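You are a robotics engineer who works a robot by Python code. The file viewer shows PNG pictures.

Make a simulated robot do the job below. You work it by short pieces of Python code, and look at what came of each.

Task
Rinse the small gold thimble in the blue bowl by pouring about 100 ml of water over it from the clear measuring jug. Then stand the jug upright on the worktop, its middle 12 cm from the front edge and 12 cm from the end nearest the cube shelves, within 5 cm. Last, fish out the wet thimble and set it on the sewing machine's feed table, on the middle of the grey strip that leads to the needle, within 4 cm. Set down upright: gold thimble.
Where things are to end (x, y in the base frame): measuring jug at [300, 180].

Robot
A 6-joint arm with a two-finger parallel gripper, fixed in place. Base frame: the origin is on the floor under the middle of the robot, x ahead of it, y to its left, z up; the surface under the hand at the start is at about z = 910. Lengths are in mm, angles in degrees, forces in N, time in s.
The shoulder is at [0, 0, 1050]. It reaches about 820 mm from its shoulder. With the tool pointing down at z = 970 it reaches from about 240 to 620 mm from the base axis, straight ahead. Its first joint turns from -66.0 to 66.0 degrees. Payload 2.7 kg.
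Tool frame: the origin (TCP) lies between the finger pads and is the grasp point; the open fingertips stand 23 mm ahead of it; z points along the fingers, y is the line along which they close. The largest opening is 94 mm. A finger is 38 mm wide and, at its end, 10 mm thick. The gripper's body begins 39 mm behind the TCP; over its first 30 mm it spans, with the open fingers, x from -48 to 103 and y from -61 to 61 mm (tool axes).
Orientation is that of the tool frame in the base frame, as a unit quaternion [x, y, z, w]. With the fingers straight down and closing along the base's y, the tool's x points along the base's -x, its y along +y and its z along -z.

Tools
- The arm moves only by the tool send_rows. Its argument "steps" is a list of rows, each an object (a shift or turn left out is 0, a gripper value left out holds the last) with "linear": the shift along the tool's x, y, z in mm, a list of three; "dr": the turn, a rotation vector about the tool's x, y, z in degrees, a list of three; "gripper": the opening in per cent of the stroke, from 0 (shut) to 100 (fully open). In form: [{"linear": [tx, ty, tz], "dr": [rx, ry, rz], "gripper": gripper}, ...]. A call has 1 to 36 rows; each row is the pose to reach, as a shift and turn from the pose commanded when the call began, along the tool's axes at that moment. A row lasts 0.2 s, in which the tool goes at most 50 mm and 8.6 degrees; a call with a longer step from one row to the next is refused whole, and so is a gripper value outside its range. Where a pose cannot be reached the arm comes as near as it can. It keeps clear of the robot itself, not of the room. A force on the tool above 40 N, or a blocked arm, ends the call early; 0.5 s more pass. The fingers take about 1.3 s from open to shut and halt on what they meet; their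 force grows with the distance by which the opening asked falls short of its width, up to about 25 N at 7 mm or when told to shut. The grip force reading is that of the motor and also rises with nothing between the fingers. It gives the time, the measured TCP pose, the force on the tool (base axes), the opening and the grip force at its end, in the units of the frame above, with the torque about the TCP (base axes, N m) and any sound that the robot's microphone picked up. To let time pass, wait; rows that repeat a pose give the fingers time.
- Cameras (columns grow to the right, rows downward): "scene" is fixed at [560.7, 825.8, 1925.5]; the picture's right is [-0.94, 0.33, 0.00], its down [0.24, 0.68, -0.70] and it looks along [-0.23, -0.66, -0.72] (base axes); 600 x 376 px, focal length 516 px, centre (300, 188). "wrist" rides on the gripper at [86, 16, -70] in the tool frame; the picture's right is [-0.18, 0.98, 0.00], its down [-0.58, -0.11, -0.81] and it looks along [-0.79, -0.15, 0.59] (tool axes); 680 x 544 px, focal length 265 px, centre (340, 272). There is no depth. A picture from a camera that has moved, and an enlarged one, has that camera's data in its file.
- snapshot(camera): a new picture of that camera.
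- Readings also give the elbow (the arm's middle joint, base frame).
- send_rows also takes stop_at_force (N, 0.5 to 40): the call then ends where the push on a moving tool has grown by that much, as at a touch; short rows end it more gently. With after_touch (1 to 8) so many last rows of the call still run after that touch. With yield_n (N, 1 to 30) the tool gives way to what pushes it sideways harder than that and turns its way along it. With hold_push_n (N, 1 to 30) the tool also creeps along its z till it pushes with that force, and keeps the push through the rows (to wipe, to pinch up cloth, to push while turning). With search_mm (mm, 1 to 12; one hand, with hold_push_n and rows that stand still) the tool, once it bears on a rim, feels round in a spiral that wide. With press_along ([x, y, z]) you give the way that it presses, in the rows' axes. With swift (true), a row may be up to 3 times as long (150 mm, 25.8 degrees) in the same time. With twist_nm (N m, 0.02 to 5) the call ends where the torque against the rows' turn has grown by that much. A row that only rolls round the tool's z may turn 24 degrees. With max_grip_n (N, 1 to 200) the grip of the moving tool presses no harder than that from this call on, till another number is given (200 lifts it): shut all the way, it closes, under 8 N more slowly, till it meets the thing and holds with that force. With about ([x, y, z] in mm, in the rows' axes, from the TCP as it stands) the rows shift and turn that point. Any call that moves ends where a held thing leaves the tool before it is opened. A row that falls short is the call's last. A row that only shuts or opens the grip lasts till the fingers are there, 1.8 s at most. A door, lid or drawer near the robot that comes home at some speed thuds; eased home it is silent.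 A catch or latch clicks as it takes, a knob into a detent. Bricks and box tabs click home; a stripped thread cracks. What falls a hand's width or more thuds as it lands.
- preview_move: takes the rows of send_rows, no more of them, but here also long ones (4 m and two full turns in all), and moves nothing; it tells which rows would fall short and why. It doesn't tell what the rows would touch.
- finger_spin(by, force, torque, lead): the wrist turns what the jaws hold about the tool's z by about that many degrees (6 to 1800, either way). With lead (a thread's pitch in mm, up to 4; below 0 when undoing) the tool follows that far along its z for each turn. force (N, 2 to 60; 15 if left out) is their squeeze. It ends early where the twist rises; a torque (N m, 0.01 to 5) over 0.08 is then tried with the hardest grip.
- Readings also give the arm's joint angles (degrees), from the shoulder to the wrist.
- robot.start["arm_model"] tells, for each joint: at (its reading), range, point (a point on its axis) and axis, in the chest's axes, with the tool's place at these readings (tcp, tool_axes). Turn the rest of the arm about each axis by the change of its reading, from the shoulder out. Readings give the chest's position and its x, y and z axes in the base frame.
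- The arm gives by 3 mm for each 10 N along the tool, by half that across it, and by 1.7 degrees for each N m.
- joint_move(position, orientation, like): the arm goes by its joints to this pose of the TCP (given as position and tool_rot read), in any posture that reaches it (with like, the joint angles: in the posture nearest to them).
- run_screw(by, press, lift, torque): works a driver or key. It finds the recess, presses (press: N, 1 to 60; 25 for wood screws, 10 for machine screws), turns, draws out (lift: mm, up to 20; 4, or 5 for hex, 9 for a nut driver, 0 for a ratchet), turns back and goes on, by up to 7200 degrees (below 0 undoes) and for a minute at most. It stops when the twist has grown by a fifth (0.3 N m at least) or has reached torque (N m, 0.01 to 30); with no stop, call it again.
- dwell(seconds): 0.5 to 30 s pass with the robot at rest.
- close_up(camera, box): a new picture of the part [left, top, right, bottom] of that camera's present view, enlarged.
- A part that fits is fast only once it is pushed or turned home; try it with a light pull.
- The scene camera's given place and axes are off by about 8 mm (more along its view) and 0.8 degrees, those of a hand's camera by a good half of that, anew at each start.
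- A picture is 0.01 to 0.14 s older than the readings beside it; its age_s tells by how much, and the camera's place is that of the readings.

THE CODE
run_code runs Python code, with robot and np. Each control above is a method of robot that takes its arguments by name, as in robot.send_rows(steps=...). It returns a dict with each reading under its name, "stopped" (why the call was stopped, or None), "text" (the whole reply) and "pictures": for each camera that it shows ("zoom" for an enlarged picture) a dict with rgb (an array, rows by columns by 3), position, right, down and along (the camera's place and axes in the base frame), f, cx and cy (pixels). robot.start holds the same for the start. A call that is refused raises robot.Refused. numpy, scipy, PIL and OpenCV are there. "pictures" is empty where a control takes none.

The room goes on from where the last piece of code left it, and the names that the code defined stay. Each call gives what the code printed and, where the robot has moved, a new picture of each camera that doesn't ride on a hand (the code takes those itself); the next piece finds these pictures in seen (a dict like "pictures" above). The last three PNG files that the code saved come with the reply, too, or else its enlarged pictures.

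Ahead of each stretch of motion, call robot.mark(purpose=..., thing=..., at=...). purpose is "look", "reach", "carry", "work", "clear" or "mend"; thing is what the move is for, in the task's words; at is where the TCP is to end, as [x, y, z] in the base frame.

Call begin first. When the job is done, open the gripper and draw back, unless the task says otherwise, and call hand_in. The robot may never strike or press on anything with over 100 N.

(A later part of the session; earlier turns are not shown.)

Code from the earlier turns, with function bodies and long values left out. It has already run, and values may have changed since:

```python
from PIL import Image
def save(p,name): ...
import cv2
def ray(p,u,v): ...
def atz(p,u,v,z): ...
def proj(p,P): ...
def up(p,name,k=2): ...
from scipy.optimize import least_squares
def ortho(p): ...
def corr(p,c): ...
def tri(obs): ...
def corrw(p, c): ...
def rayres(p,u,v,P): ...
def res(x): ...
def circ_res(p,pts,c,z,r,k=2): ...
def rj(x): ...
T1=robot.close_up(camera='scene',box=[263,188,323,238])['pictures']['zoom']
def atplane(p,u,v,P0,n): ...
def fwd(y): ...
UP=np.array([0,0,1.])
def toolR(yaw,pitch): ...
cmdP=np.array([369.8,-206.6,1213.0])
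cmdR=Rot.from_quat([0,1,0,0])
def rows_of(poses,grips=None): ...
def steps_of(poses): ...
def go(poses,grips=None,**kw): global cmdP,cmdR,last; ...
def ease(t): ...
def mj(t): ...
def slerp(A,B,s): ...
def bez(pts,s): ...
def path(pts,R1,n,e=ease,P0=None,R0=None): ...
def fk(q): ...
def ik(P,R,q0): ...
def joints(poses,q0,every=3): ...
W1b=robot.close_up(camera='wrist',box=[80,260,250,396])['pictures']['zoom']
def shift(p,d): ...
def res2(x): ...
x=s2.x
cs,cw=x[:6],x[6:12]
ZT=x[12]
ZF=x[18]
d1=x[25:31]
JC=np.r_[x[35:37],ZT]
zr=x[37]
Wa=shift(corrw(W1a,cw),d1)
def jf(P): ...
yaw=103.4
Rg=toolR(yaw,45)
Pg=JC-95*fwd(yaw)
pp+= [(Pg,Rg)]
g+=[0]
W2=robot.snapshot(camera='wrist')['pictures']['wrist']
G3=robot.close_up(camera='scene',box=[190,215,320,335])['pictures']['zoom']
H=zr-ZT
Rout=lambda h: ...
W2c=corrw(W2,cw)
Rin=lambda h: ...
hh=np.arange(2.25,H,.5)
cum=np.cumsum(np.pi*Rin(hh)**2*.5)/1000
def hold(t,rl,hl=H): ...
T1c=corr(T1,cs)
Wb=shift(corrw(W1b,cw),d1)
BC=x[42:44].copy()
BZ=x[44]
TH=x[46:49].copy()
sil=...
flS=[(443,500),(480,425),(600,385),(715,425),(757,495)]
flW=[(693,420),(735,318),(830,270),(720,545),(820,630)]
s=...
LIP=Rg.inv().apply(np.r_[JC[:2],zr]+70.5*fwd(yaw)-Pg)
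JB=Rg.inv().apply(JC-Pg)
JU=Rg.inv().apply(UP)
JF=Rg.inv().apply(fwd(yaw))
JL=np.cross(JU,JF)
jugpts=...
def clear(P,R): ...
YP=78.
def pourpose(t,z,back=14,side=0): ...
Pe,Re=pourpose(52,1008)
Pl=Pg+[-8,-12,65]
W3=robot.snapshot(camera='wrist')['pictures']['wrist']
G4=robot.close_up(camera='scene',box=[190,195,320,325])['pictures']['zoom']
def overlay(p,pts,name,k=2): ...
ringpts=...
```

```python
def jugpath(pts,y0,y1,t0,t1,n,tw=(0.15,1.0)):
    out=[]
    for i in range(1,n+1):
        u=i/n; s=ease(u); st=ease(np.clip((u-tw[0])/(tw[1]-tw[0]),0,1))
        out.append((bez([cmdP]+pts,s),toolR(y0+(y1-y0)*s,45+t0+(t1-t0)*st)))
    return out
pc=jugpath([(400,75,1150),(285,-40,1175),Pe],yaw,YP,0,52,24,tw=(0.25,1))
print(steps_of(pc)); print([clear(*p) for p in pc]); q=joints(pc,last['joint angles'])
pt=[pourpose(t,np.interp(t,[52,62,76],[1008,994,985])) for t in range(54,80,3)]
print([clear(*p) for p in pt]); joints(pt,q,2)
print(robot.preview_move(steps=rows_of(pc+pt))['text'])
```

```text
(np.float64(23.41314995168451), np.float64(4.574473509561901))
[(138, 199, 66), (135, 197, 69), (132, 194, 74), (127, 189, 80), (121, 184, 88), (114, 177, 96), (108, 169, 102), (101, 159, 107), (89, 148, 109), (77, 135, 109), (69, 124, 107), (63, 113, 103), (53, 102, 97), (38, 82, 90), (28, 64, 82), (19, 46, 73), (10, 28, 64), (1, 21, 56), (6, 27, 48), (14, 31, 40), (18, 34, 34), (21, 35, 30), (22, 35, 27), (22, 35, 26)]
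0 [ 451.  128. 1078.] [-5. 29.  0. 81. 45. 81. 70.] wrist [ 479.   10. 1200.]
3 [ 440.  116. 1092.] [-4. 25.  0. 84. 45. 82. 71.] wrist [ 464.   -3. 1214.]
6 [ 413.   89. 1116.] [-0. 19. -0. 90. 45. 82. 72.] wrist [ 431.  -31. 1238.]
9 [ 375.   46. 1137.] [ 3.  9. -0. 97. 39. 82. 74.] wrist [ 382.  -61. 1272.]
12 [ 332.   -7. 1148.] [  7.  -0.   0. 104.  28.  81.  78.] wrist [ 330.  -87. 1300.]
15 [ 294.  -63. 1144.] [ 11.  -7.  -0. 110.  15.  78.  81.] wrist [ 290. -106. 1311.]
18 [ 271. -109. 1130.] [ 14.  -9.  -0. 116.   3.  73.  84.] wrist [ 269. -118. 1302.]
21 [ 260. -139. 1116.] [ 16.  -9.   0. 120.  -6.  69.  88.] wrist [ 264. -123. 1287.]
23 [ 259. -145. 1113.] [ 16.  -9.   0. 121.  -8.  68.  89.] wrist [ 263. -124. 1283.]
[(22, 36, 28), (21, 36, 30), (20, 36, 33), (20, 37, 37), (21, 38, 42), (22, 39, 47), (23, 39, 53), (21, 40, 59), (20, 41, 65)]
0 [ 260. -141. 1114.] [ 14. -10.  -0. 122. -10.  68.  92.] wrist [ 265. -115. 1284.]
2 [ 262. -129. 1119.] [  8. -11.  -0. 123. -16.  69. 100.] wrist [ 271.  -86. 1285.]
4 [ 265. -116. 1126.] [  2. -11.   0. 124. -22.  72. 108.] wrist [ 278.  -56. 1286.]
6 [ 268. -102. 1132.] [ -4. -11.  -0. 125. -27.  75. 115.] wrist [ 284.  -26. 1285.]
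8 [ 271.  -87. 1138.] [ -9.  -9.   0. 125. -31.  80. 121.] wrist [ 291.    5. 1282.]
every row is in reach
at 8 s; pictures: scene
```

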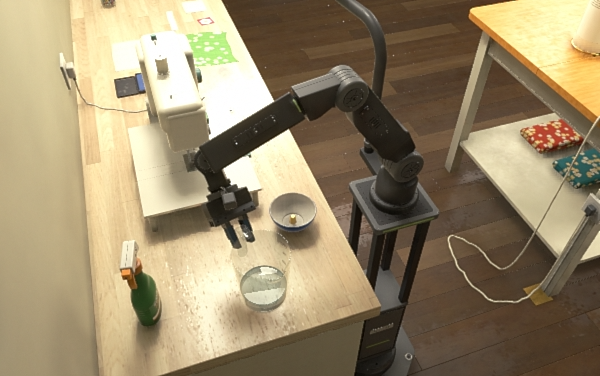

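```python
pc=jugpath([(385,70,1140),(264,-120,1215),Pe],yaw,YP,0,52,24,tw=(0.25,1))
cl=np.array([clear(*p) for p in pc]); print(cl.min(0),steps_of(pc))
assert cl.min()>=20
robot.mark(purpose='carry',thing='clear measuring jug',at=[float(v) for v in Pe])
go(pc)
f0=robot.dwell(seconds=1.5); print(f0['text'])
W4=robot.snapshot(camera='wrist')['pictures']['wrist']; up(W4,'w4.png')
G5=robot.close_up(camera='scene',box=[230,110,350,240])['pictures']['zoom']
Lw=cmdP+cmdR.apply(LIP)
overlay(corr(G5,cs),np.r_[cmdP+cmdR.apply(ringpts),[np.r_[Lw[:2],z] for z in (990,970,950,938)]],'g5.png')
```

```text
[21 34 26] (np.float64(27.457537053073334), np.float64(4.574473509561901))
time: 13.0
position: [258.2, -145.4, 1112.3]
tool_rot: [0.773, 0.631, -0.045, 0.038]
force: [-0.1, 0.3, -3.7]
ft_torque: [-0.07, 0.02, -0.01]
grip_width: 21.8
grasp_force: 25.1
joint angles: [16.0, -9.1, 0.0, 120.9, -7.3, 67.7, 88.4]
elbow: [-24.3, 3.4, 1370.0]
joints allow a turn about the tool's z of: [80.0, -260.0]
chest position: [0.1, -0.5, 1050.0]
chest axes: [[1.0, 0.0, 0.0], [0.0, 1.0, 0.0], [0.0, 0.0, 1.0]]
stopped None err [-0.6  -0.4  -0.33] [ 0.22 -0.16  0.46]
time: 14.6
position: [258.2, -145.3, 1112.4]
tool_rot: [0.774, 0.631, -0.045, 0.038]
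force: [0.2, -0.3, -4.3]
mean force: [0.02, 0.07, -3.78]
ft_torque: [-0.08, 0.04, -0.02]
grip_width: 21.8
grasp_force: 25.4
joint angles: [16.1, -9.1, 0.0, 120.9, -7.3, 67.8, 88.4]
elbow: [-24.3, 3.4, 1370.0]
chest position: [0.1, -0.5, 1050.0]
chest axes: [[1.0, 0.0, 0.0], [0.0, 1.0, 0.0], [0.0, 0.0, 1.0]]
at 15 s; pictures: scene, w4.png, g5.png
```

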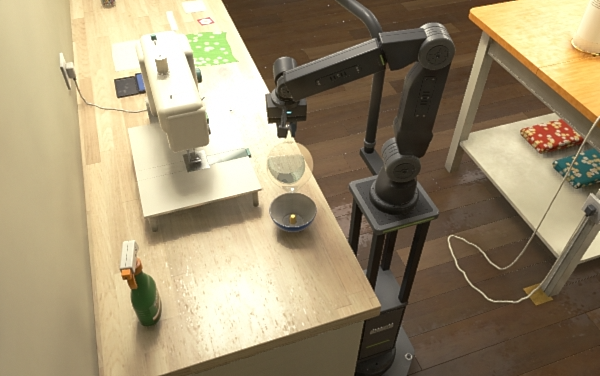

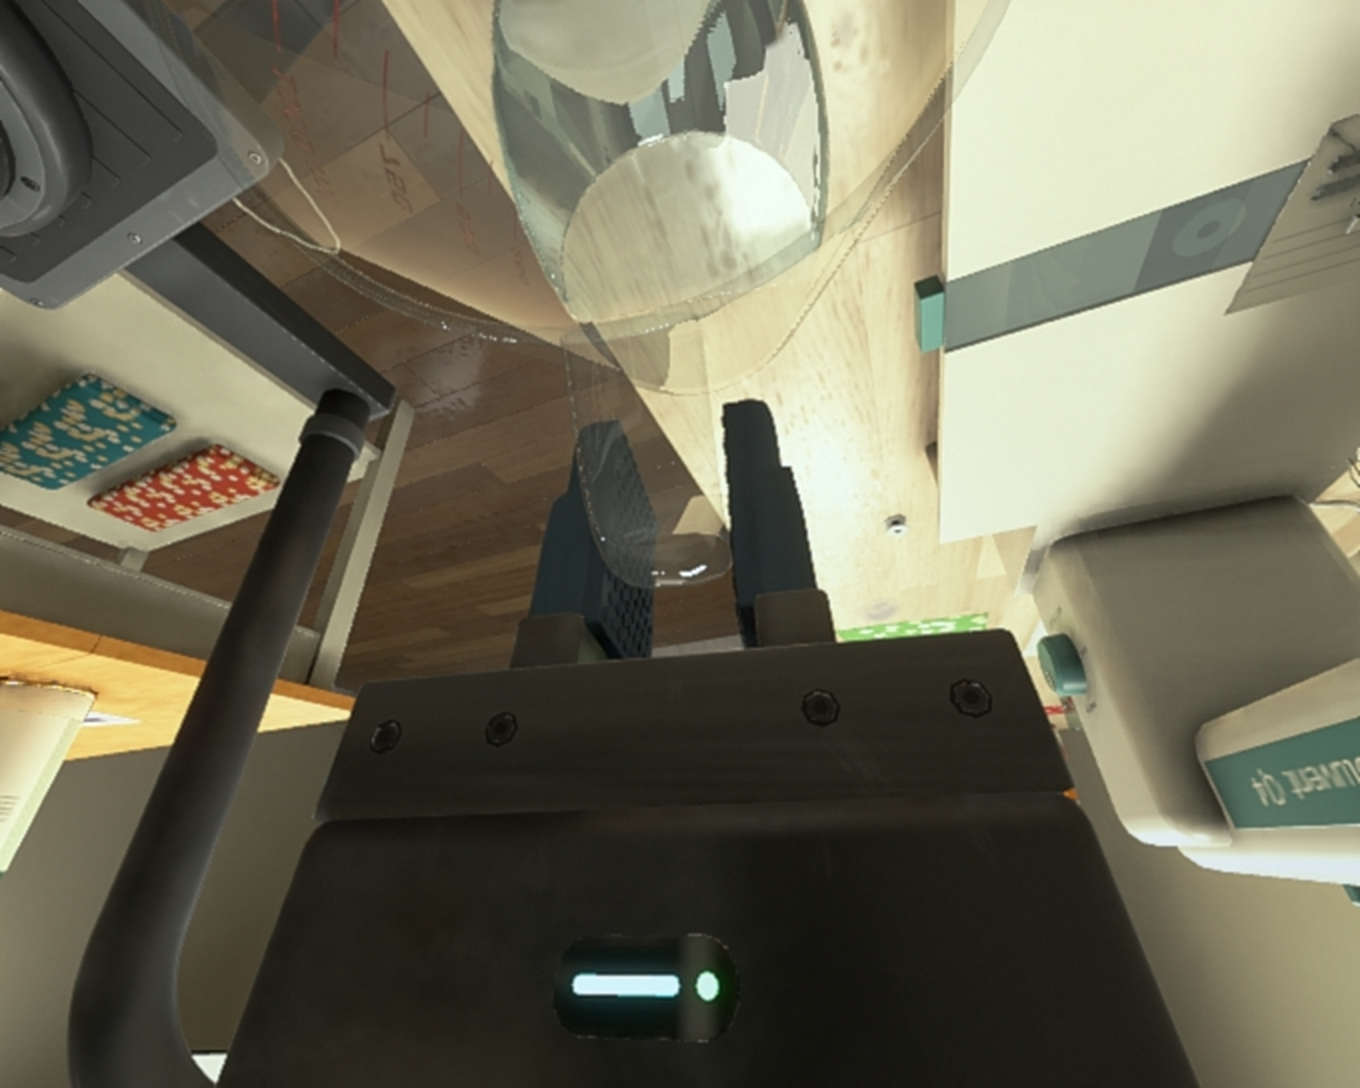

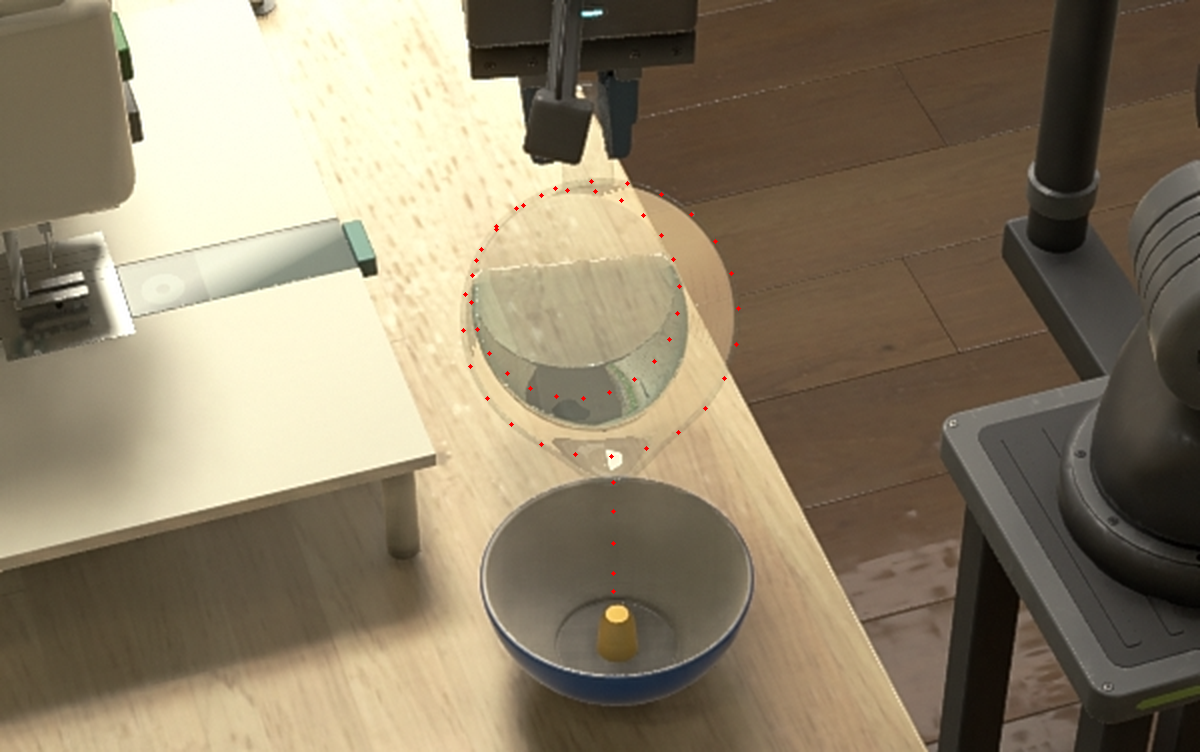

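```python
def pz(t): return np.interp(t,[52,62,76],[1008,993,984])
BACK=12
robot.mark(purpose='work',thing='water from the clear measuring jug over the gold thimble',at=[float(v) for v in pourpose(68,pz(68),BACK)[0]])
ts=[52.7,54.2,56,57.7,59.2,60.4,61.3,62,62.6,63.2,63.8,64.4,65]
go([pourpose(t,pz(t),np.interp(t,[52,60],[14,BACK])) for t in ts])
G6=robot.close_up(camera='scene',box=[255,150,335,240])['pictures']['zoom']; up(G6,'g6.png')
```

```text
time: 17.4
position: [264.0, -116.9, 1123.3]
tool_rot: [0.765, 0.62, -0.133, 0.11]
force: [-0.8, -0.6, -4.3]
ft_torque: [-0.02, 0.01, -0.03]
grip_width: 21.8
grasp_force: 25.0
joint angles: [2.9, -11.0, 0.0, 124.2, -20.8, 71.1, 106.6]
elbow: [-32.5, 2.0, 1374.5]
joints allow a turn about the tool's z of: [60.0, -270.0]
chest position: [0.1, -0.5, 1050.0]
chest axes: [[1.0, 0.0, 0.0], [0.0, 1.0, 0.0], [0.0, 0.0, 1.0]]
stopped None err [-0.83 -0.26 -0.06] [ 0.07 -0.21  0.08]
at 17 s; pictures: scene, g6.png
```

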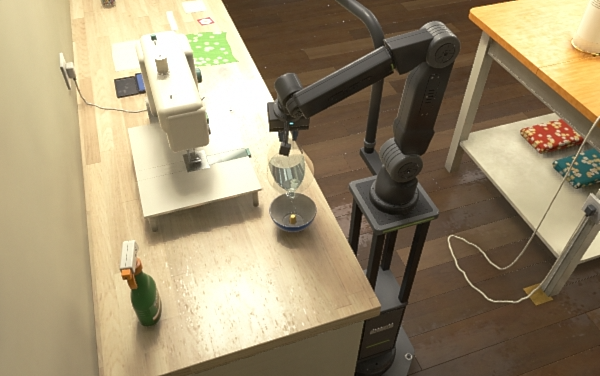

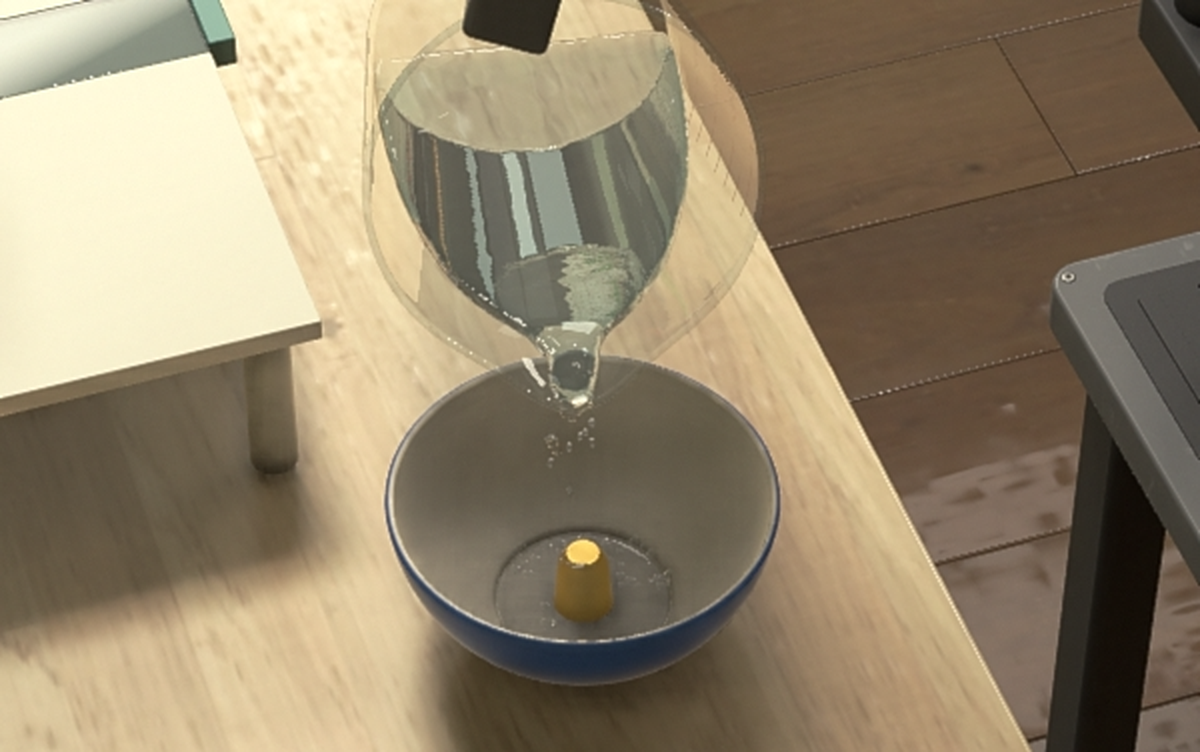

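```python
Ga=robot.close_up(camera='scene',box=[255,170,335,236])['pictures']['zoom']
BACK=9
ts=np.linspace(65,69,9)[1:]
go([pourpose(t,pz(t),np.interp(t,[65,67],[12,BACK])) for t in ts])
G7=robot.close_up(camera='scene',box=[255,170,335,236])['pictures']['zoom']; up(Ga,'ga.png'); up(G7,'g7.png')
```

```text
time: 23.1
position: [268.0, -104.9, 1128.0]
tool_rot: [0.76, 0.615, -0.163, 0.131]
force: [0.5, 0.1, -3.6]
ft_torque: [-0.03, -0.01, 0.0]
grip_width: 21.8
grasp_force: 24.8
joint angles: [-1.8, -10.5, 0.0, 124.3, -24.4, 73.9, 112.3]
elbow: [-32.0, -2.1, 1369.7]
joints allow a turn about the tool's z of: [60.0, -280.0]
chest position: [0.1, -0.5, 1050.0]
chest axes: [[1.0, 0.0, 0.0], [0.0, 1.0, 0.0], [0.0, 0.0, 1.0]]
stopped None err [ 0.57 -0.47  0.  ] [-0.13  0.11 -0.06]
at 23 s; pictures: scene, ga.png, g7.png
```

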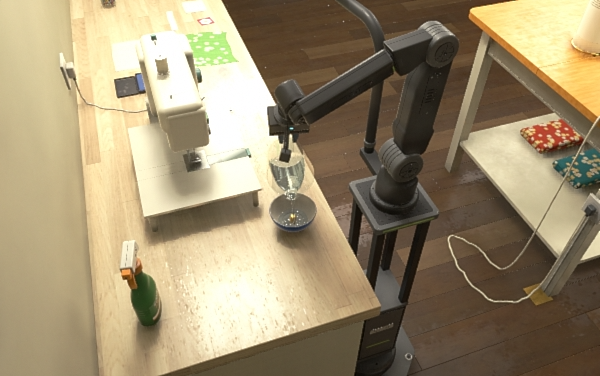

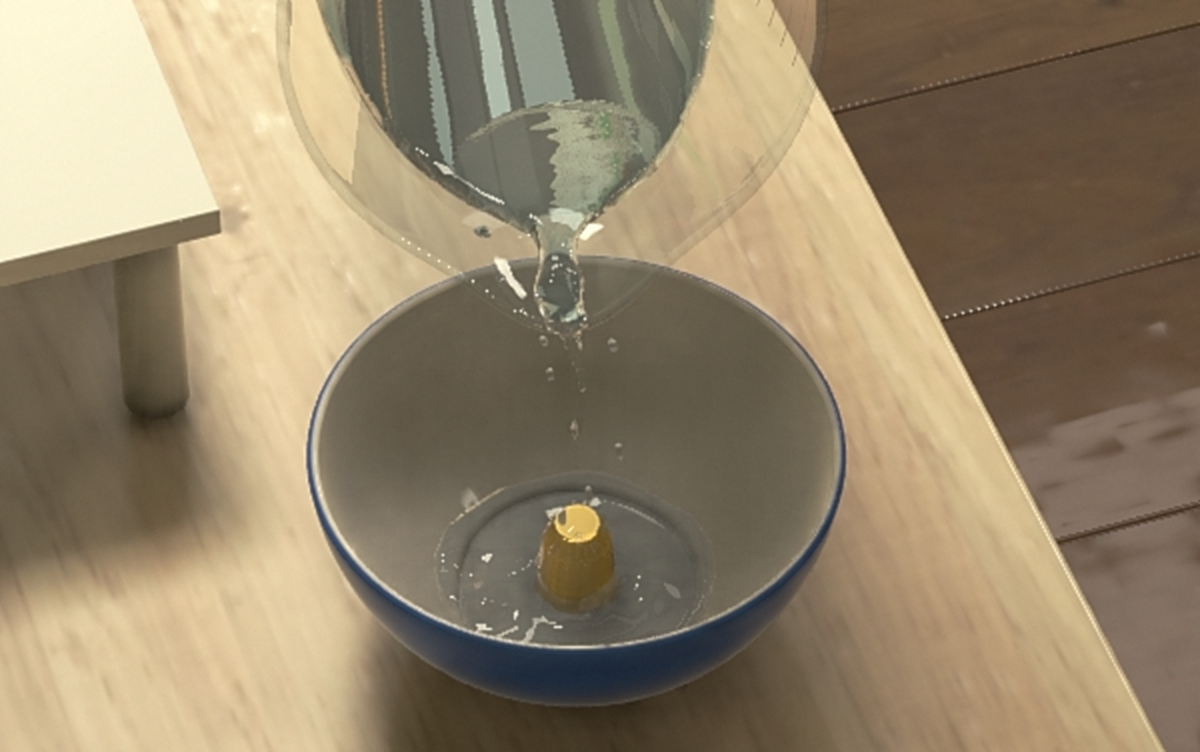

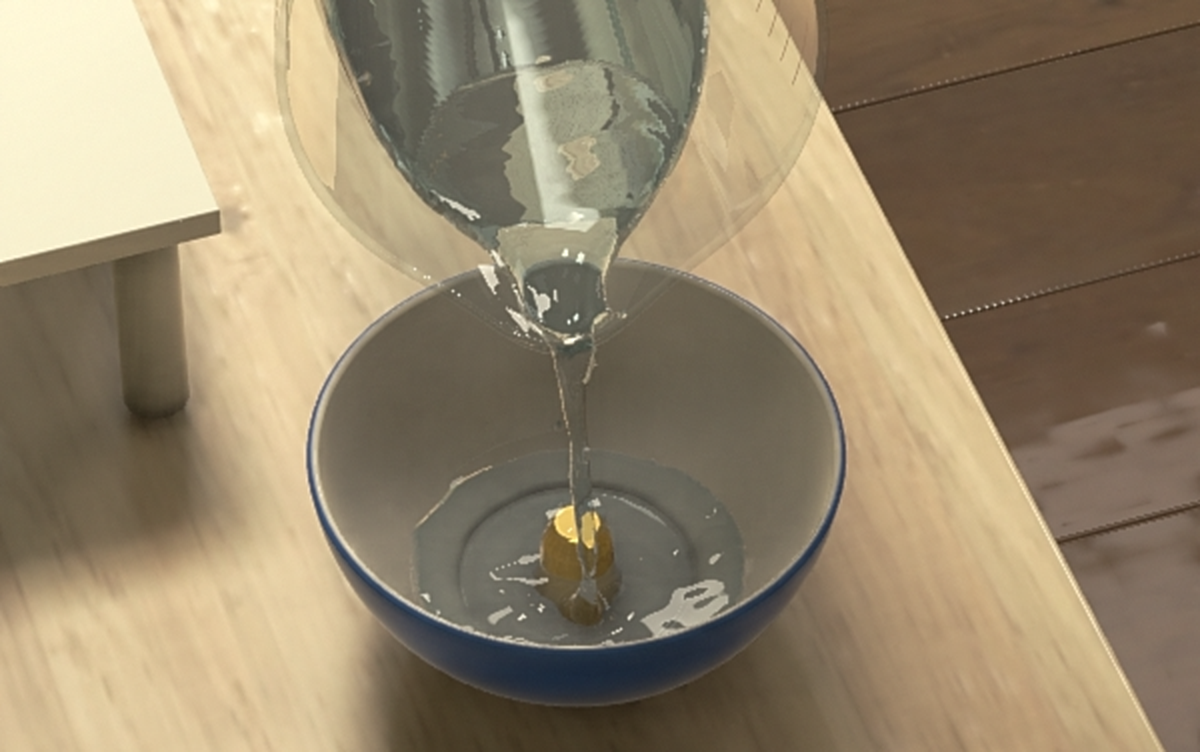

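```python
f1=robot.dwell(seconds=1.0); print(f1['time'],f1['mean force'])
G8=robot.close_up(camera='scene',box=[263,183,323,238])['pictures']['zoom']; up(G8,'g8.png')
bz=np.array([916,918.2,920,925,930,935,940,945,950]);br=np.array([26,28,31,36.5,40.5,44,47,49.8,52])
zz=np.arange(916.1,950,.2); bv=np.cumsum(np.pi*np.interp(zz,bz,br)**2*.2)/1000
def levelpts(vs):
    return np.array([[BC[0]+np.interp(z,bz,br)*np.cos(a),BC[1]+np.interp(z,bz,br)*np.sin(a),z] for z in np.interp(vs,bv,zz) for a in np.radians(np.arange(150,375,15))])
overlay(corr(G8,cs),levelpts([50,75,100]),'g8o.png')
```

```text
27.9 [0.21, -0.08, -3.27]
at 28 s; pictures: scene, g8.png, g8o.png
```

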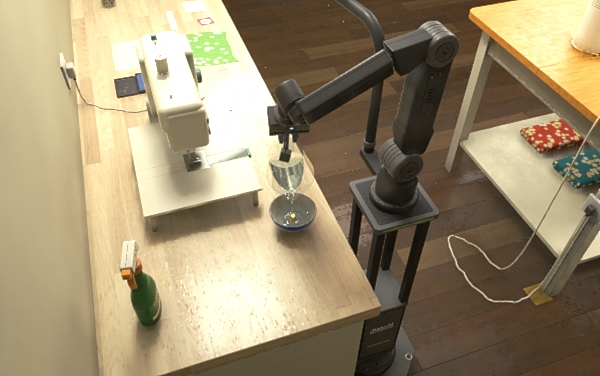

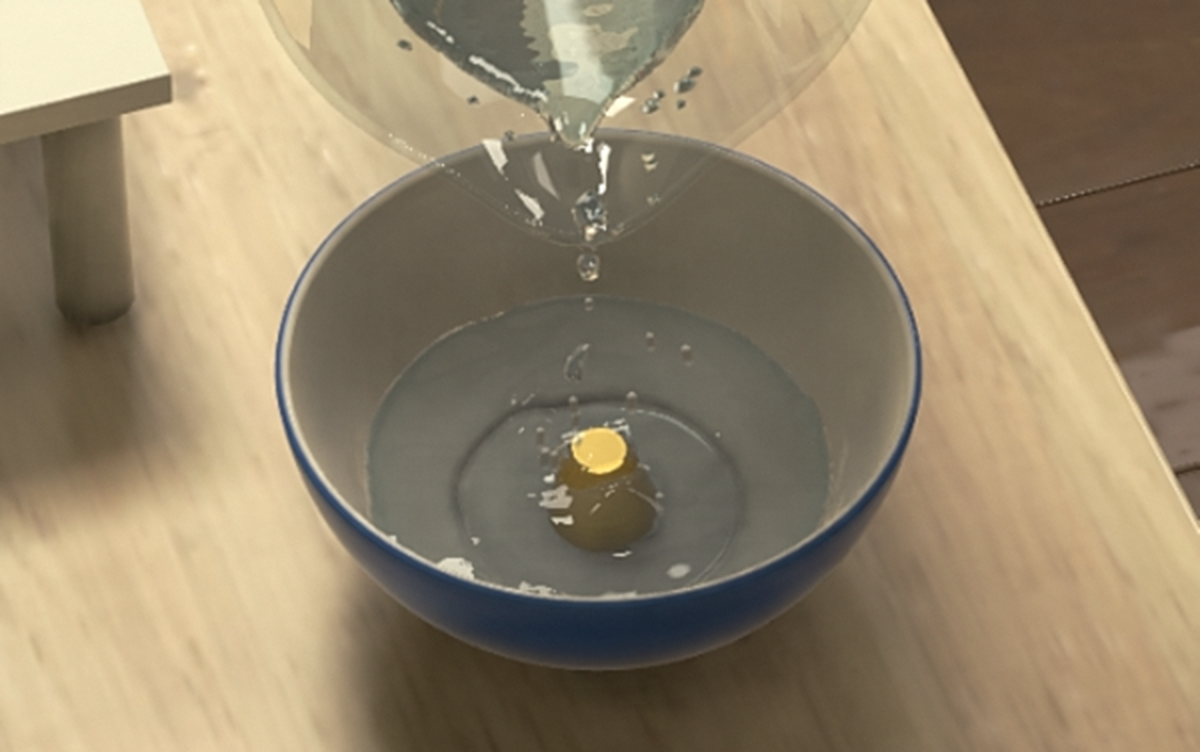

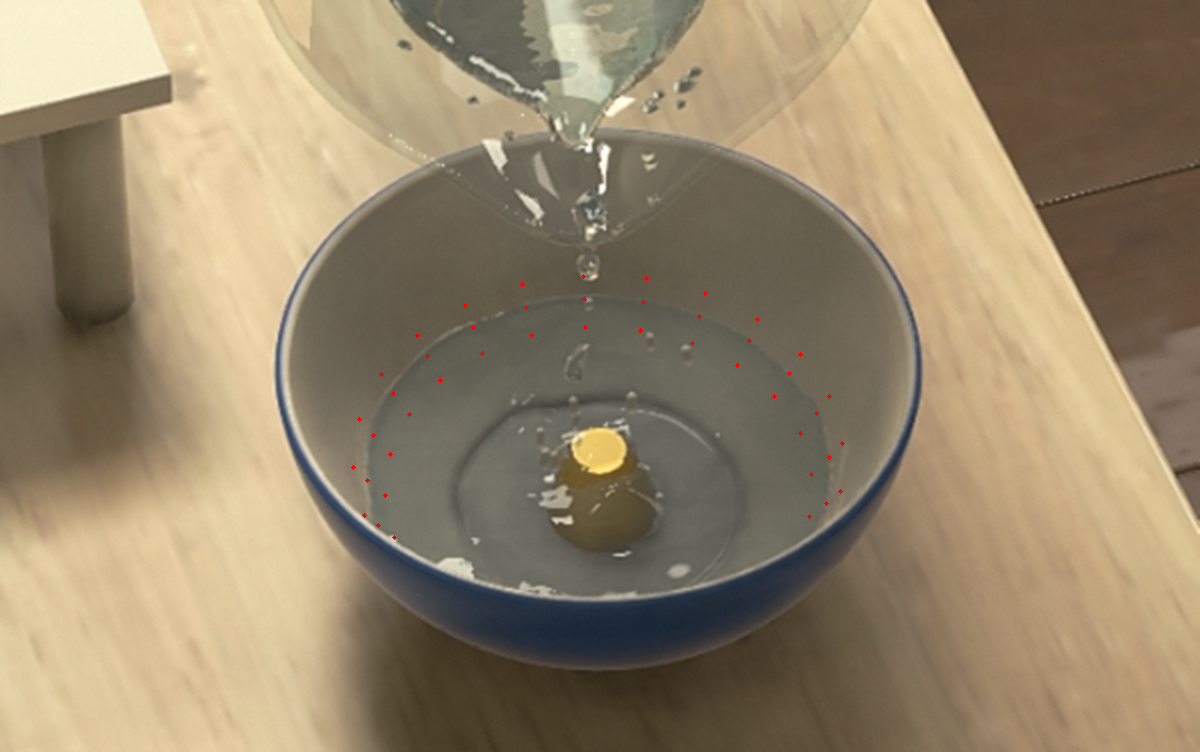

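```python
ts=np.linspace(69,70.7,6)[1:]
go([pourpose(t,pz(t),np.interp(t,[69,70.3],[9,12])) for t in ts])
G9=robot.close_up(camera='scene',box=[263,183,323,238])['pictures']['zoom']
f2=robot.dwell(seconds=2.5); print(f2['time'],f2['mean force'])
G10=robot.close_up(camera='scene',box=[263,183,323,238])['pictures']['zoom']; up(G9,'g9.png')
overlay(corr(G10,cs),levelpts([75,100,125]),'g10o.png')
```

```text
time: 32.8
position: [267.5, -103.2, 1129.8]
tool_rot: [0.757, 0.614, -0.172, 0.141]
force: [-0.3, 0.5, -2.7]
ft_torque: [0.05, 0.02, -0.02]
grip_width: 21.8
grasp_force: 25.3
joint angles: [-2.8, -10.8, 0.0, 124.8, -25.9, 74.5, 113.7]
elbow: [-32.9, -4.2, 1368.6]
joints allow a turn about the tool's z of: [50.0, -280.0]
chest position: [0.1, -0.5, 1050.0]
chest axes: [[1.0, 0.0, 0.0], [0.0, 1.0, 0.0], [0.0, 0.0, 1.0]]
stopped None err [-0.17  0.07  0.04] [-0.03 -0.13  0.12]
35.5 [-0.12, -0.17, -2.9]
at 36 s; pictures: scene, g9.png, g10o.png
```

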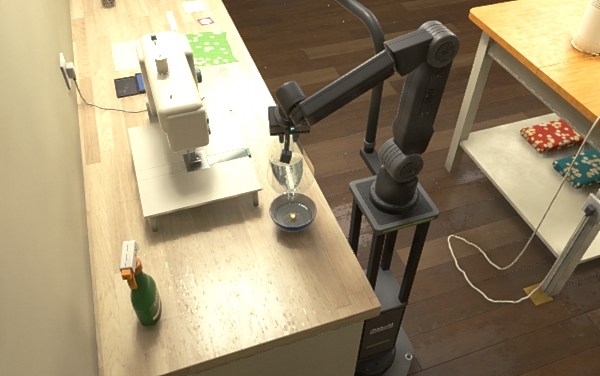

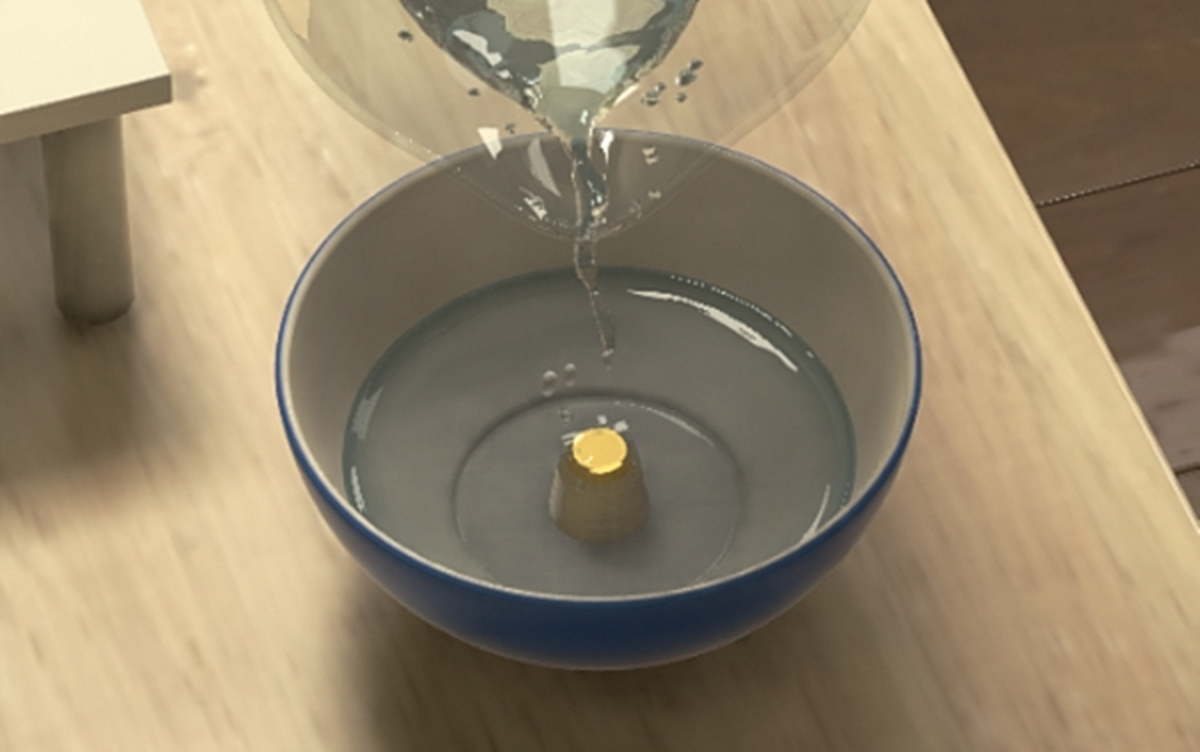

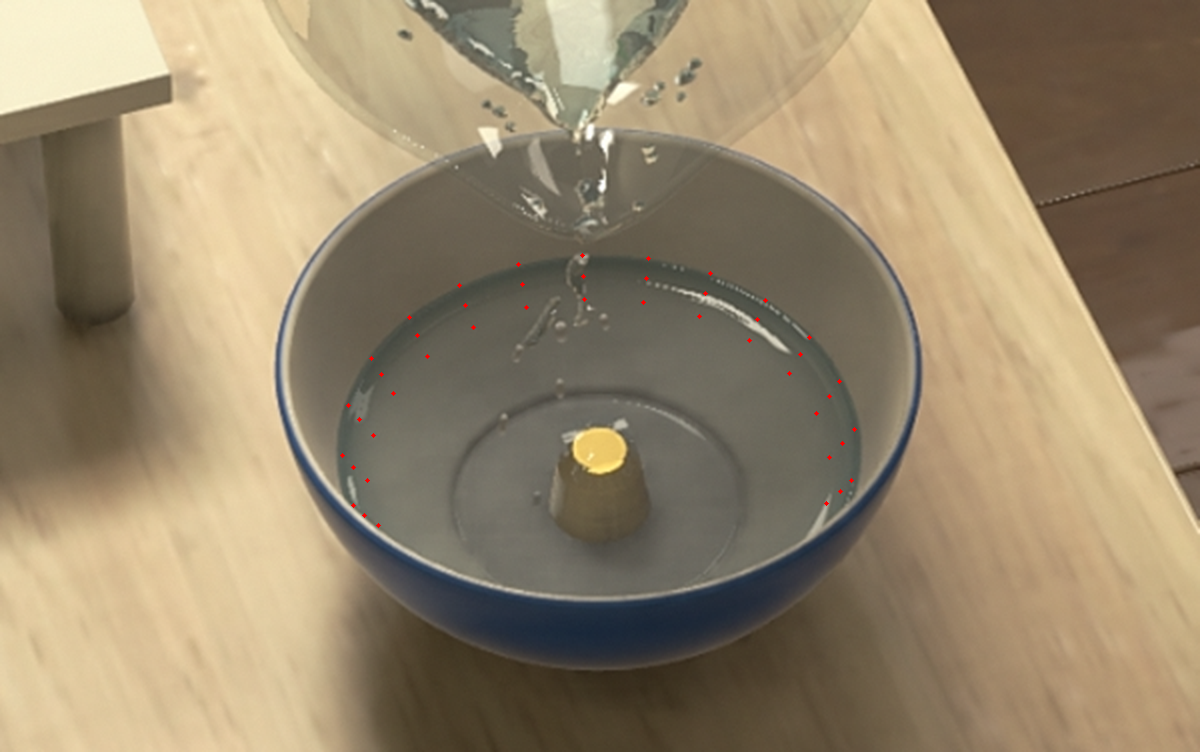

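```python
from scipy.interpolate import PchipInterpolator, CubicHermiteSpline
def keypath(T,K):
    T=np.array(T,float);K=np.array(K,float); d=PchipInterpolator(T,K).derivative()(T); d[0]=0;d[-1]=0
    return CubicHermiteSpline(T,K,d)(np.arange(1,round(T[-1]/.2)+1)*.2)
YF=112.
Pf=np.array([300,180,1012.])-95*fwd(YF)
K=[np.r_[cmdP,YP,70.7],np.r_[pourpose(52,1018,12)[0],YP,52],[272,-95,1160,84,28],[305,20,1122,100,6],np.r_[Pf[:2]-[2,4],1066,YF-1,0],np.r_[Pf[:2],1020,YF,0],np.r_[Pf,YF,0]]
kp=keypath([0,1.4,2.7,3.9,4.9,5.8,6.6],K)
pb=[(k[:3],toolR(k[3],45+k[4])) for k in kp]
cl=np.array([clear(*p) for p in pb]); print(cl.T,steps_of(pb))
if cl[:,:2].min()>=17:
    robot.mark(purpose='carry',thing='clear measuring jug',at=[float(v) for v in Pf])
    go(pb)
    W5=robot.snapshot(camera='wrist')['pictures']['wrist']; up(W5,'w5.png')
    G11=robot.close_up(camera='scene',box=[250,185,370,305])['pictures']['zoom']
    overlay(corr(G11,cs),cmdP+cmdR.apply(ringpts),'g11.png')
else:
    go([pourpose(t,pz(t),12) for t in (70,68,65,62,60)])
```

```text
[[ 21  22  23  25  27  29  29  28  28  25  19  26  35  40  43  45  51  54
   52  47  44  49  44  38  32  28  28  29  29  29  29  29  29]
 [ 38  39  39  39  39  39  39  38  38  37  37  39  47  57  68  81  99 103
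  108 117 128 139 150 157 159 160 161 161 161 161 161 161 161]
 [ 49  46  43  40  38  36  36  39  47  57  69  80  89  94  98 100 100  99
   97  93  87  79  70  59  48  36  24  14   8   5   2   1   0]] (np.float64(24.299677670046286), np.float64(5.123216243364232))
time: 42.5
position: [335.2, 91.4, 1012.1]
tool_rot: [0.515, 0.767, 0.214, -0.317]
force: [-0.4, 1.0, -2.8]
ft_torque: [-0.26, -0.09, -0.03]
grip_width: 21.8
grasp_force: 24.8
joint angles: [-2.1, 20.1, 0.0, 109.5, 43.5, 74.7, 48.6]
elbow: [134.4, 2.5, 1340.9]
joints allow a turn about the tool's z of: [120.0, -220.0]
chest position: [0.1, -0.5, 1050.0]
chest axes: [[1.0, 0.0, 0.0], [0.0, 1.0, 0.0], [0.0, 0.0, 1.0]]
stopped None err [-0.39 -0.52  0.1 ] [ 0.02 -0.1   0.2 ]
at 43 s; pictures: scene, w5.png, g11.png
```

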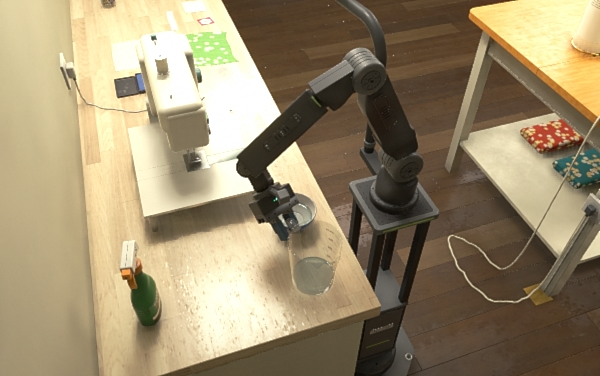

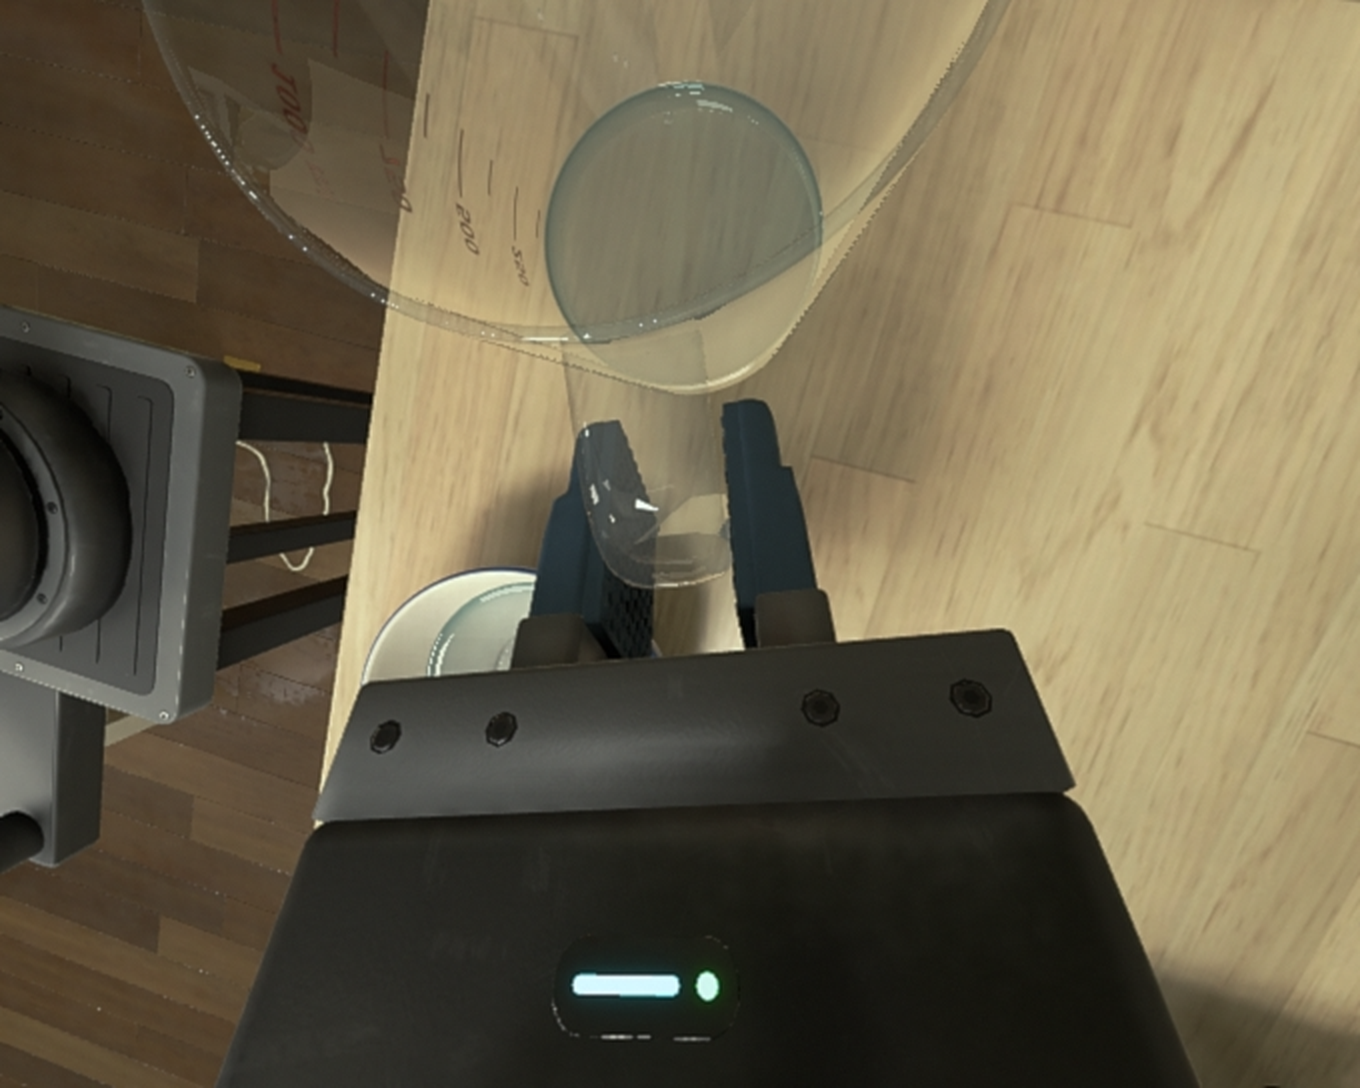

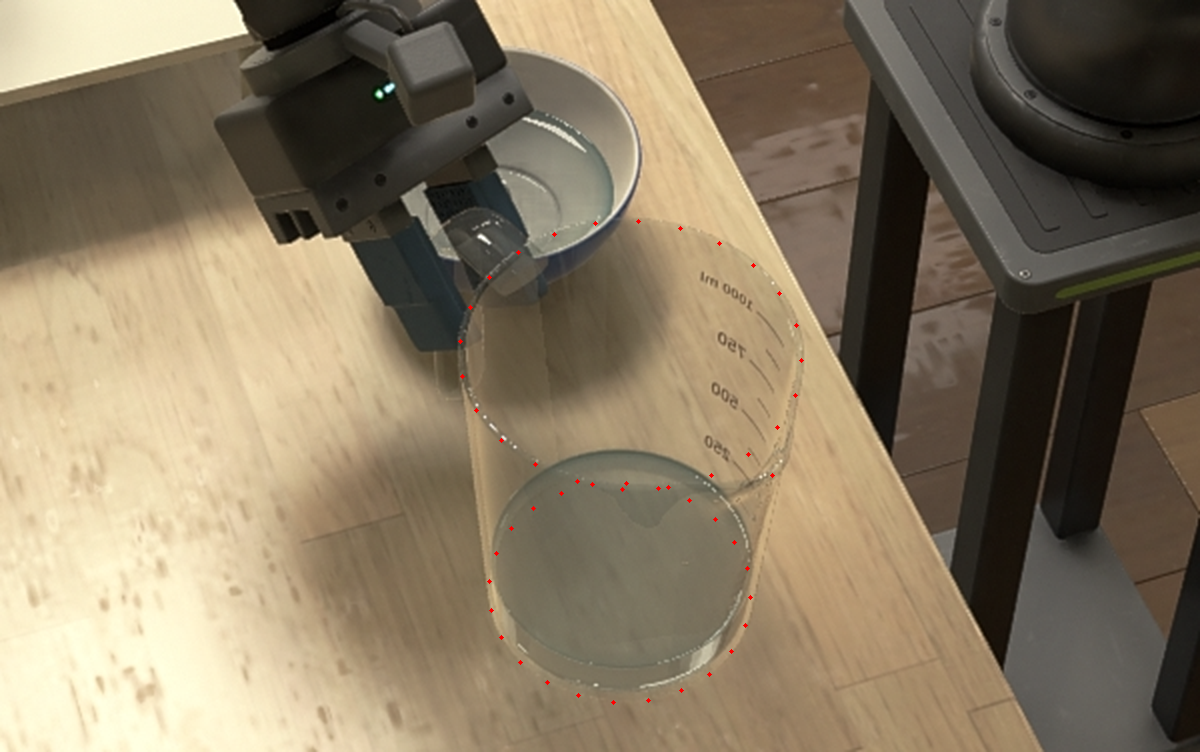

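```python
def jlevel(p,P,R,pts):
    pc_=corrw(p,cw); c=(P+R.apply(JB))
    s=least_squares(lambda y:circ_res(pc_,pts,y[:2],y[2],49.7+(y[2]-943.2)*9.5/H),[c[0],c[1],935]); return s.x[:2]-c[:2],s.x[2],np.abs(s.fun).max()
a=jlevel(W2,Pg,Rg,[(530,220),(560,120),(685,46),(790,100),(832,208),(620,372),(570,328)][:5]); b=jlevel(W5,cmdP,cmdR,[(546,232),(577,140),(688,81),(785,130),(823,222),(680,376),(580,338)])
print(a,b,(a[1]-b[1])*np.pi*49.2**2/1000)
robot.mark(purpose='carry',thing='clear measuring jug',at=[float(v) for v in Pf-[0,0,1.2]])
go([(Pf-[0,0,d],cmdR) for d in (0.6,1.2)])
G12=robot.close_up(camera='scene',box=[270,240,370,303])['pictures']['zoom']; up(G12,'g12.png')
W5a=robot.close_up(camera='wrist',box=[220,20,450,204])['pictures']['zoom']; up(W5a,'w5a.png')
```

```text
(array([-0.67,  0.56]), np.float64(942.2743393604994), np.float64(1.0038539217125049)) (array([-1.53,  2.58]), np.float64(929.0393387453872), np.float64(1.2466136095828446)) 100.64774384816648
time: 43.1
position: [336.2, 92.4, 1011.5]
tool_rot: [0.515, 0.767, 0.214, -0.318]
force: [1.0, -0.3, -1.0]
ft_torque: [-0.22, -0.04, 0.03]
grip_width: 21.8
grasp_force: 24.8
joint angles: [-2.2, 20.2, 0.0, 109.3, 43.6, 74.8, 48.7]
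elbow: [135.7, 4.9, 1342.2]
joints allow a turn about the tool's z of: [120.0, -220.0]
chest position: [0.1, -0.5, 1050.0]
chest axes: [[1.0, 0.0, 0.0], [0.0, 1.0, 0.0], [0.0, 0.0, 1.0]]
stopped None err [0.61 0.48 0.7 ] [ 0.08 -0.01  0.22]
at 43 s; pictures: scene, g12.png, w5a.png
```

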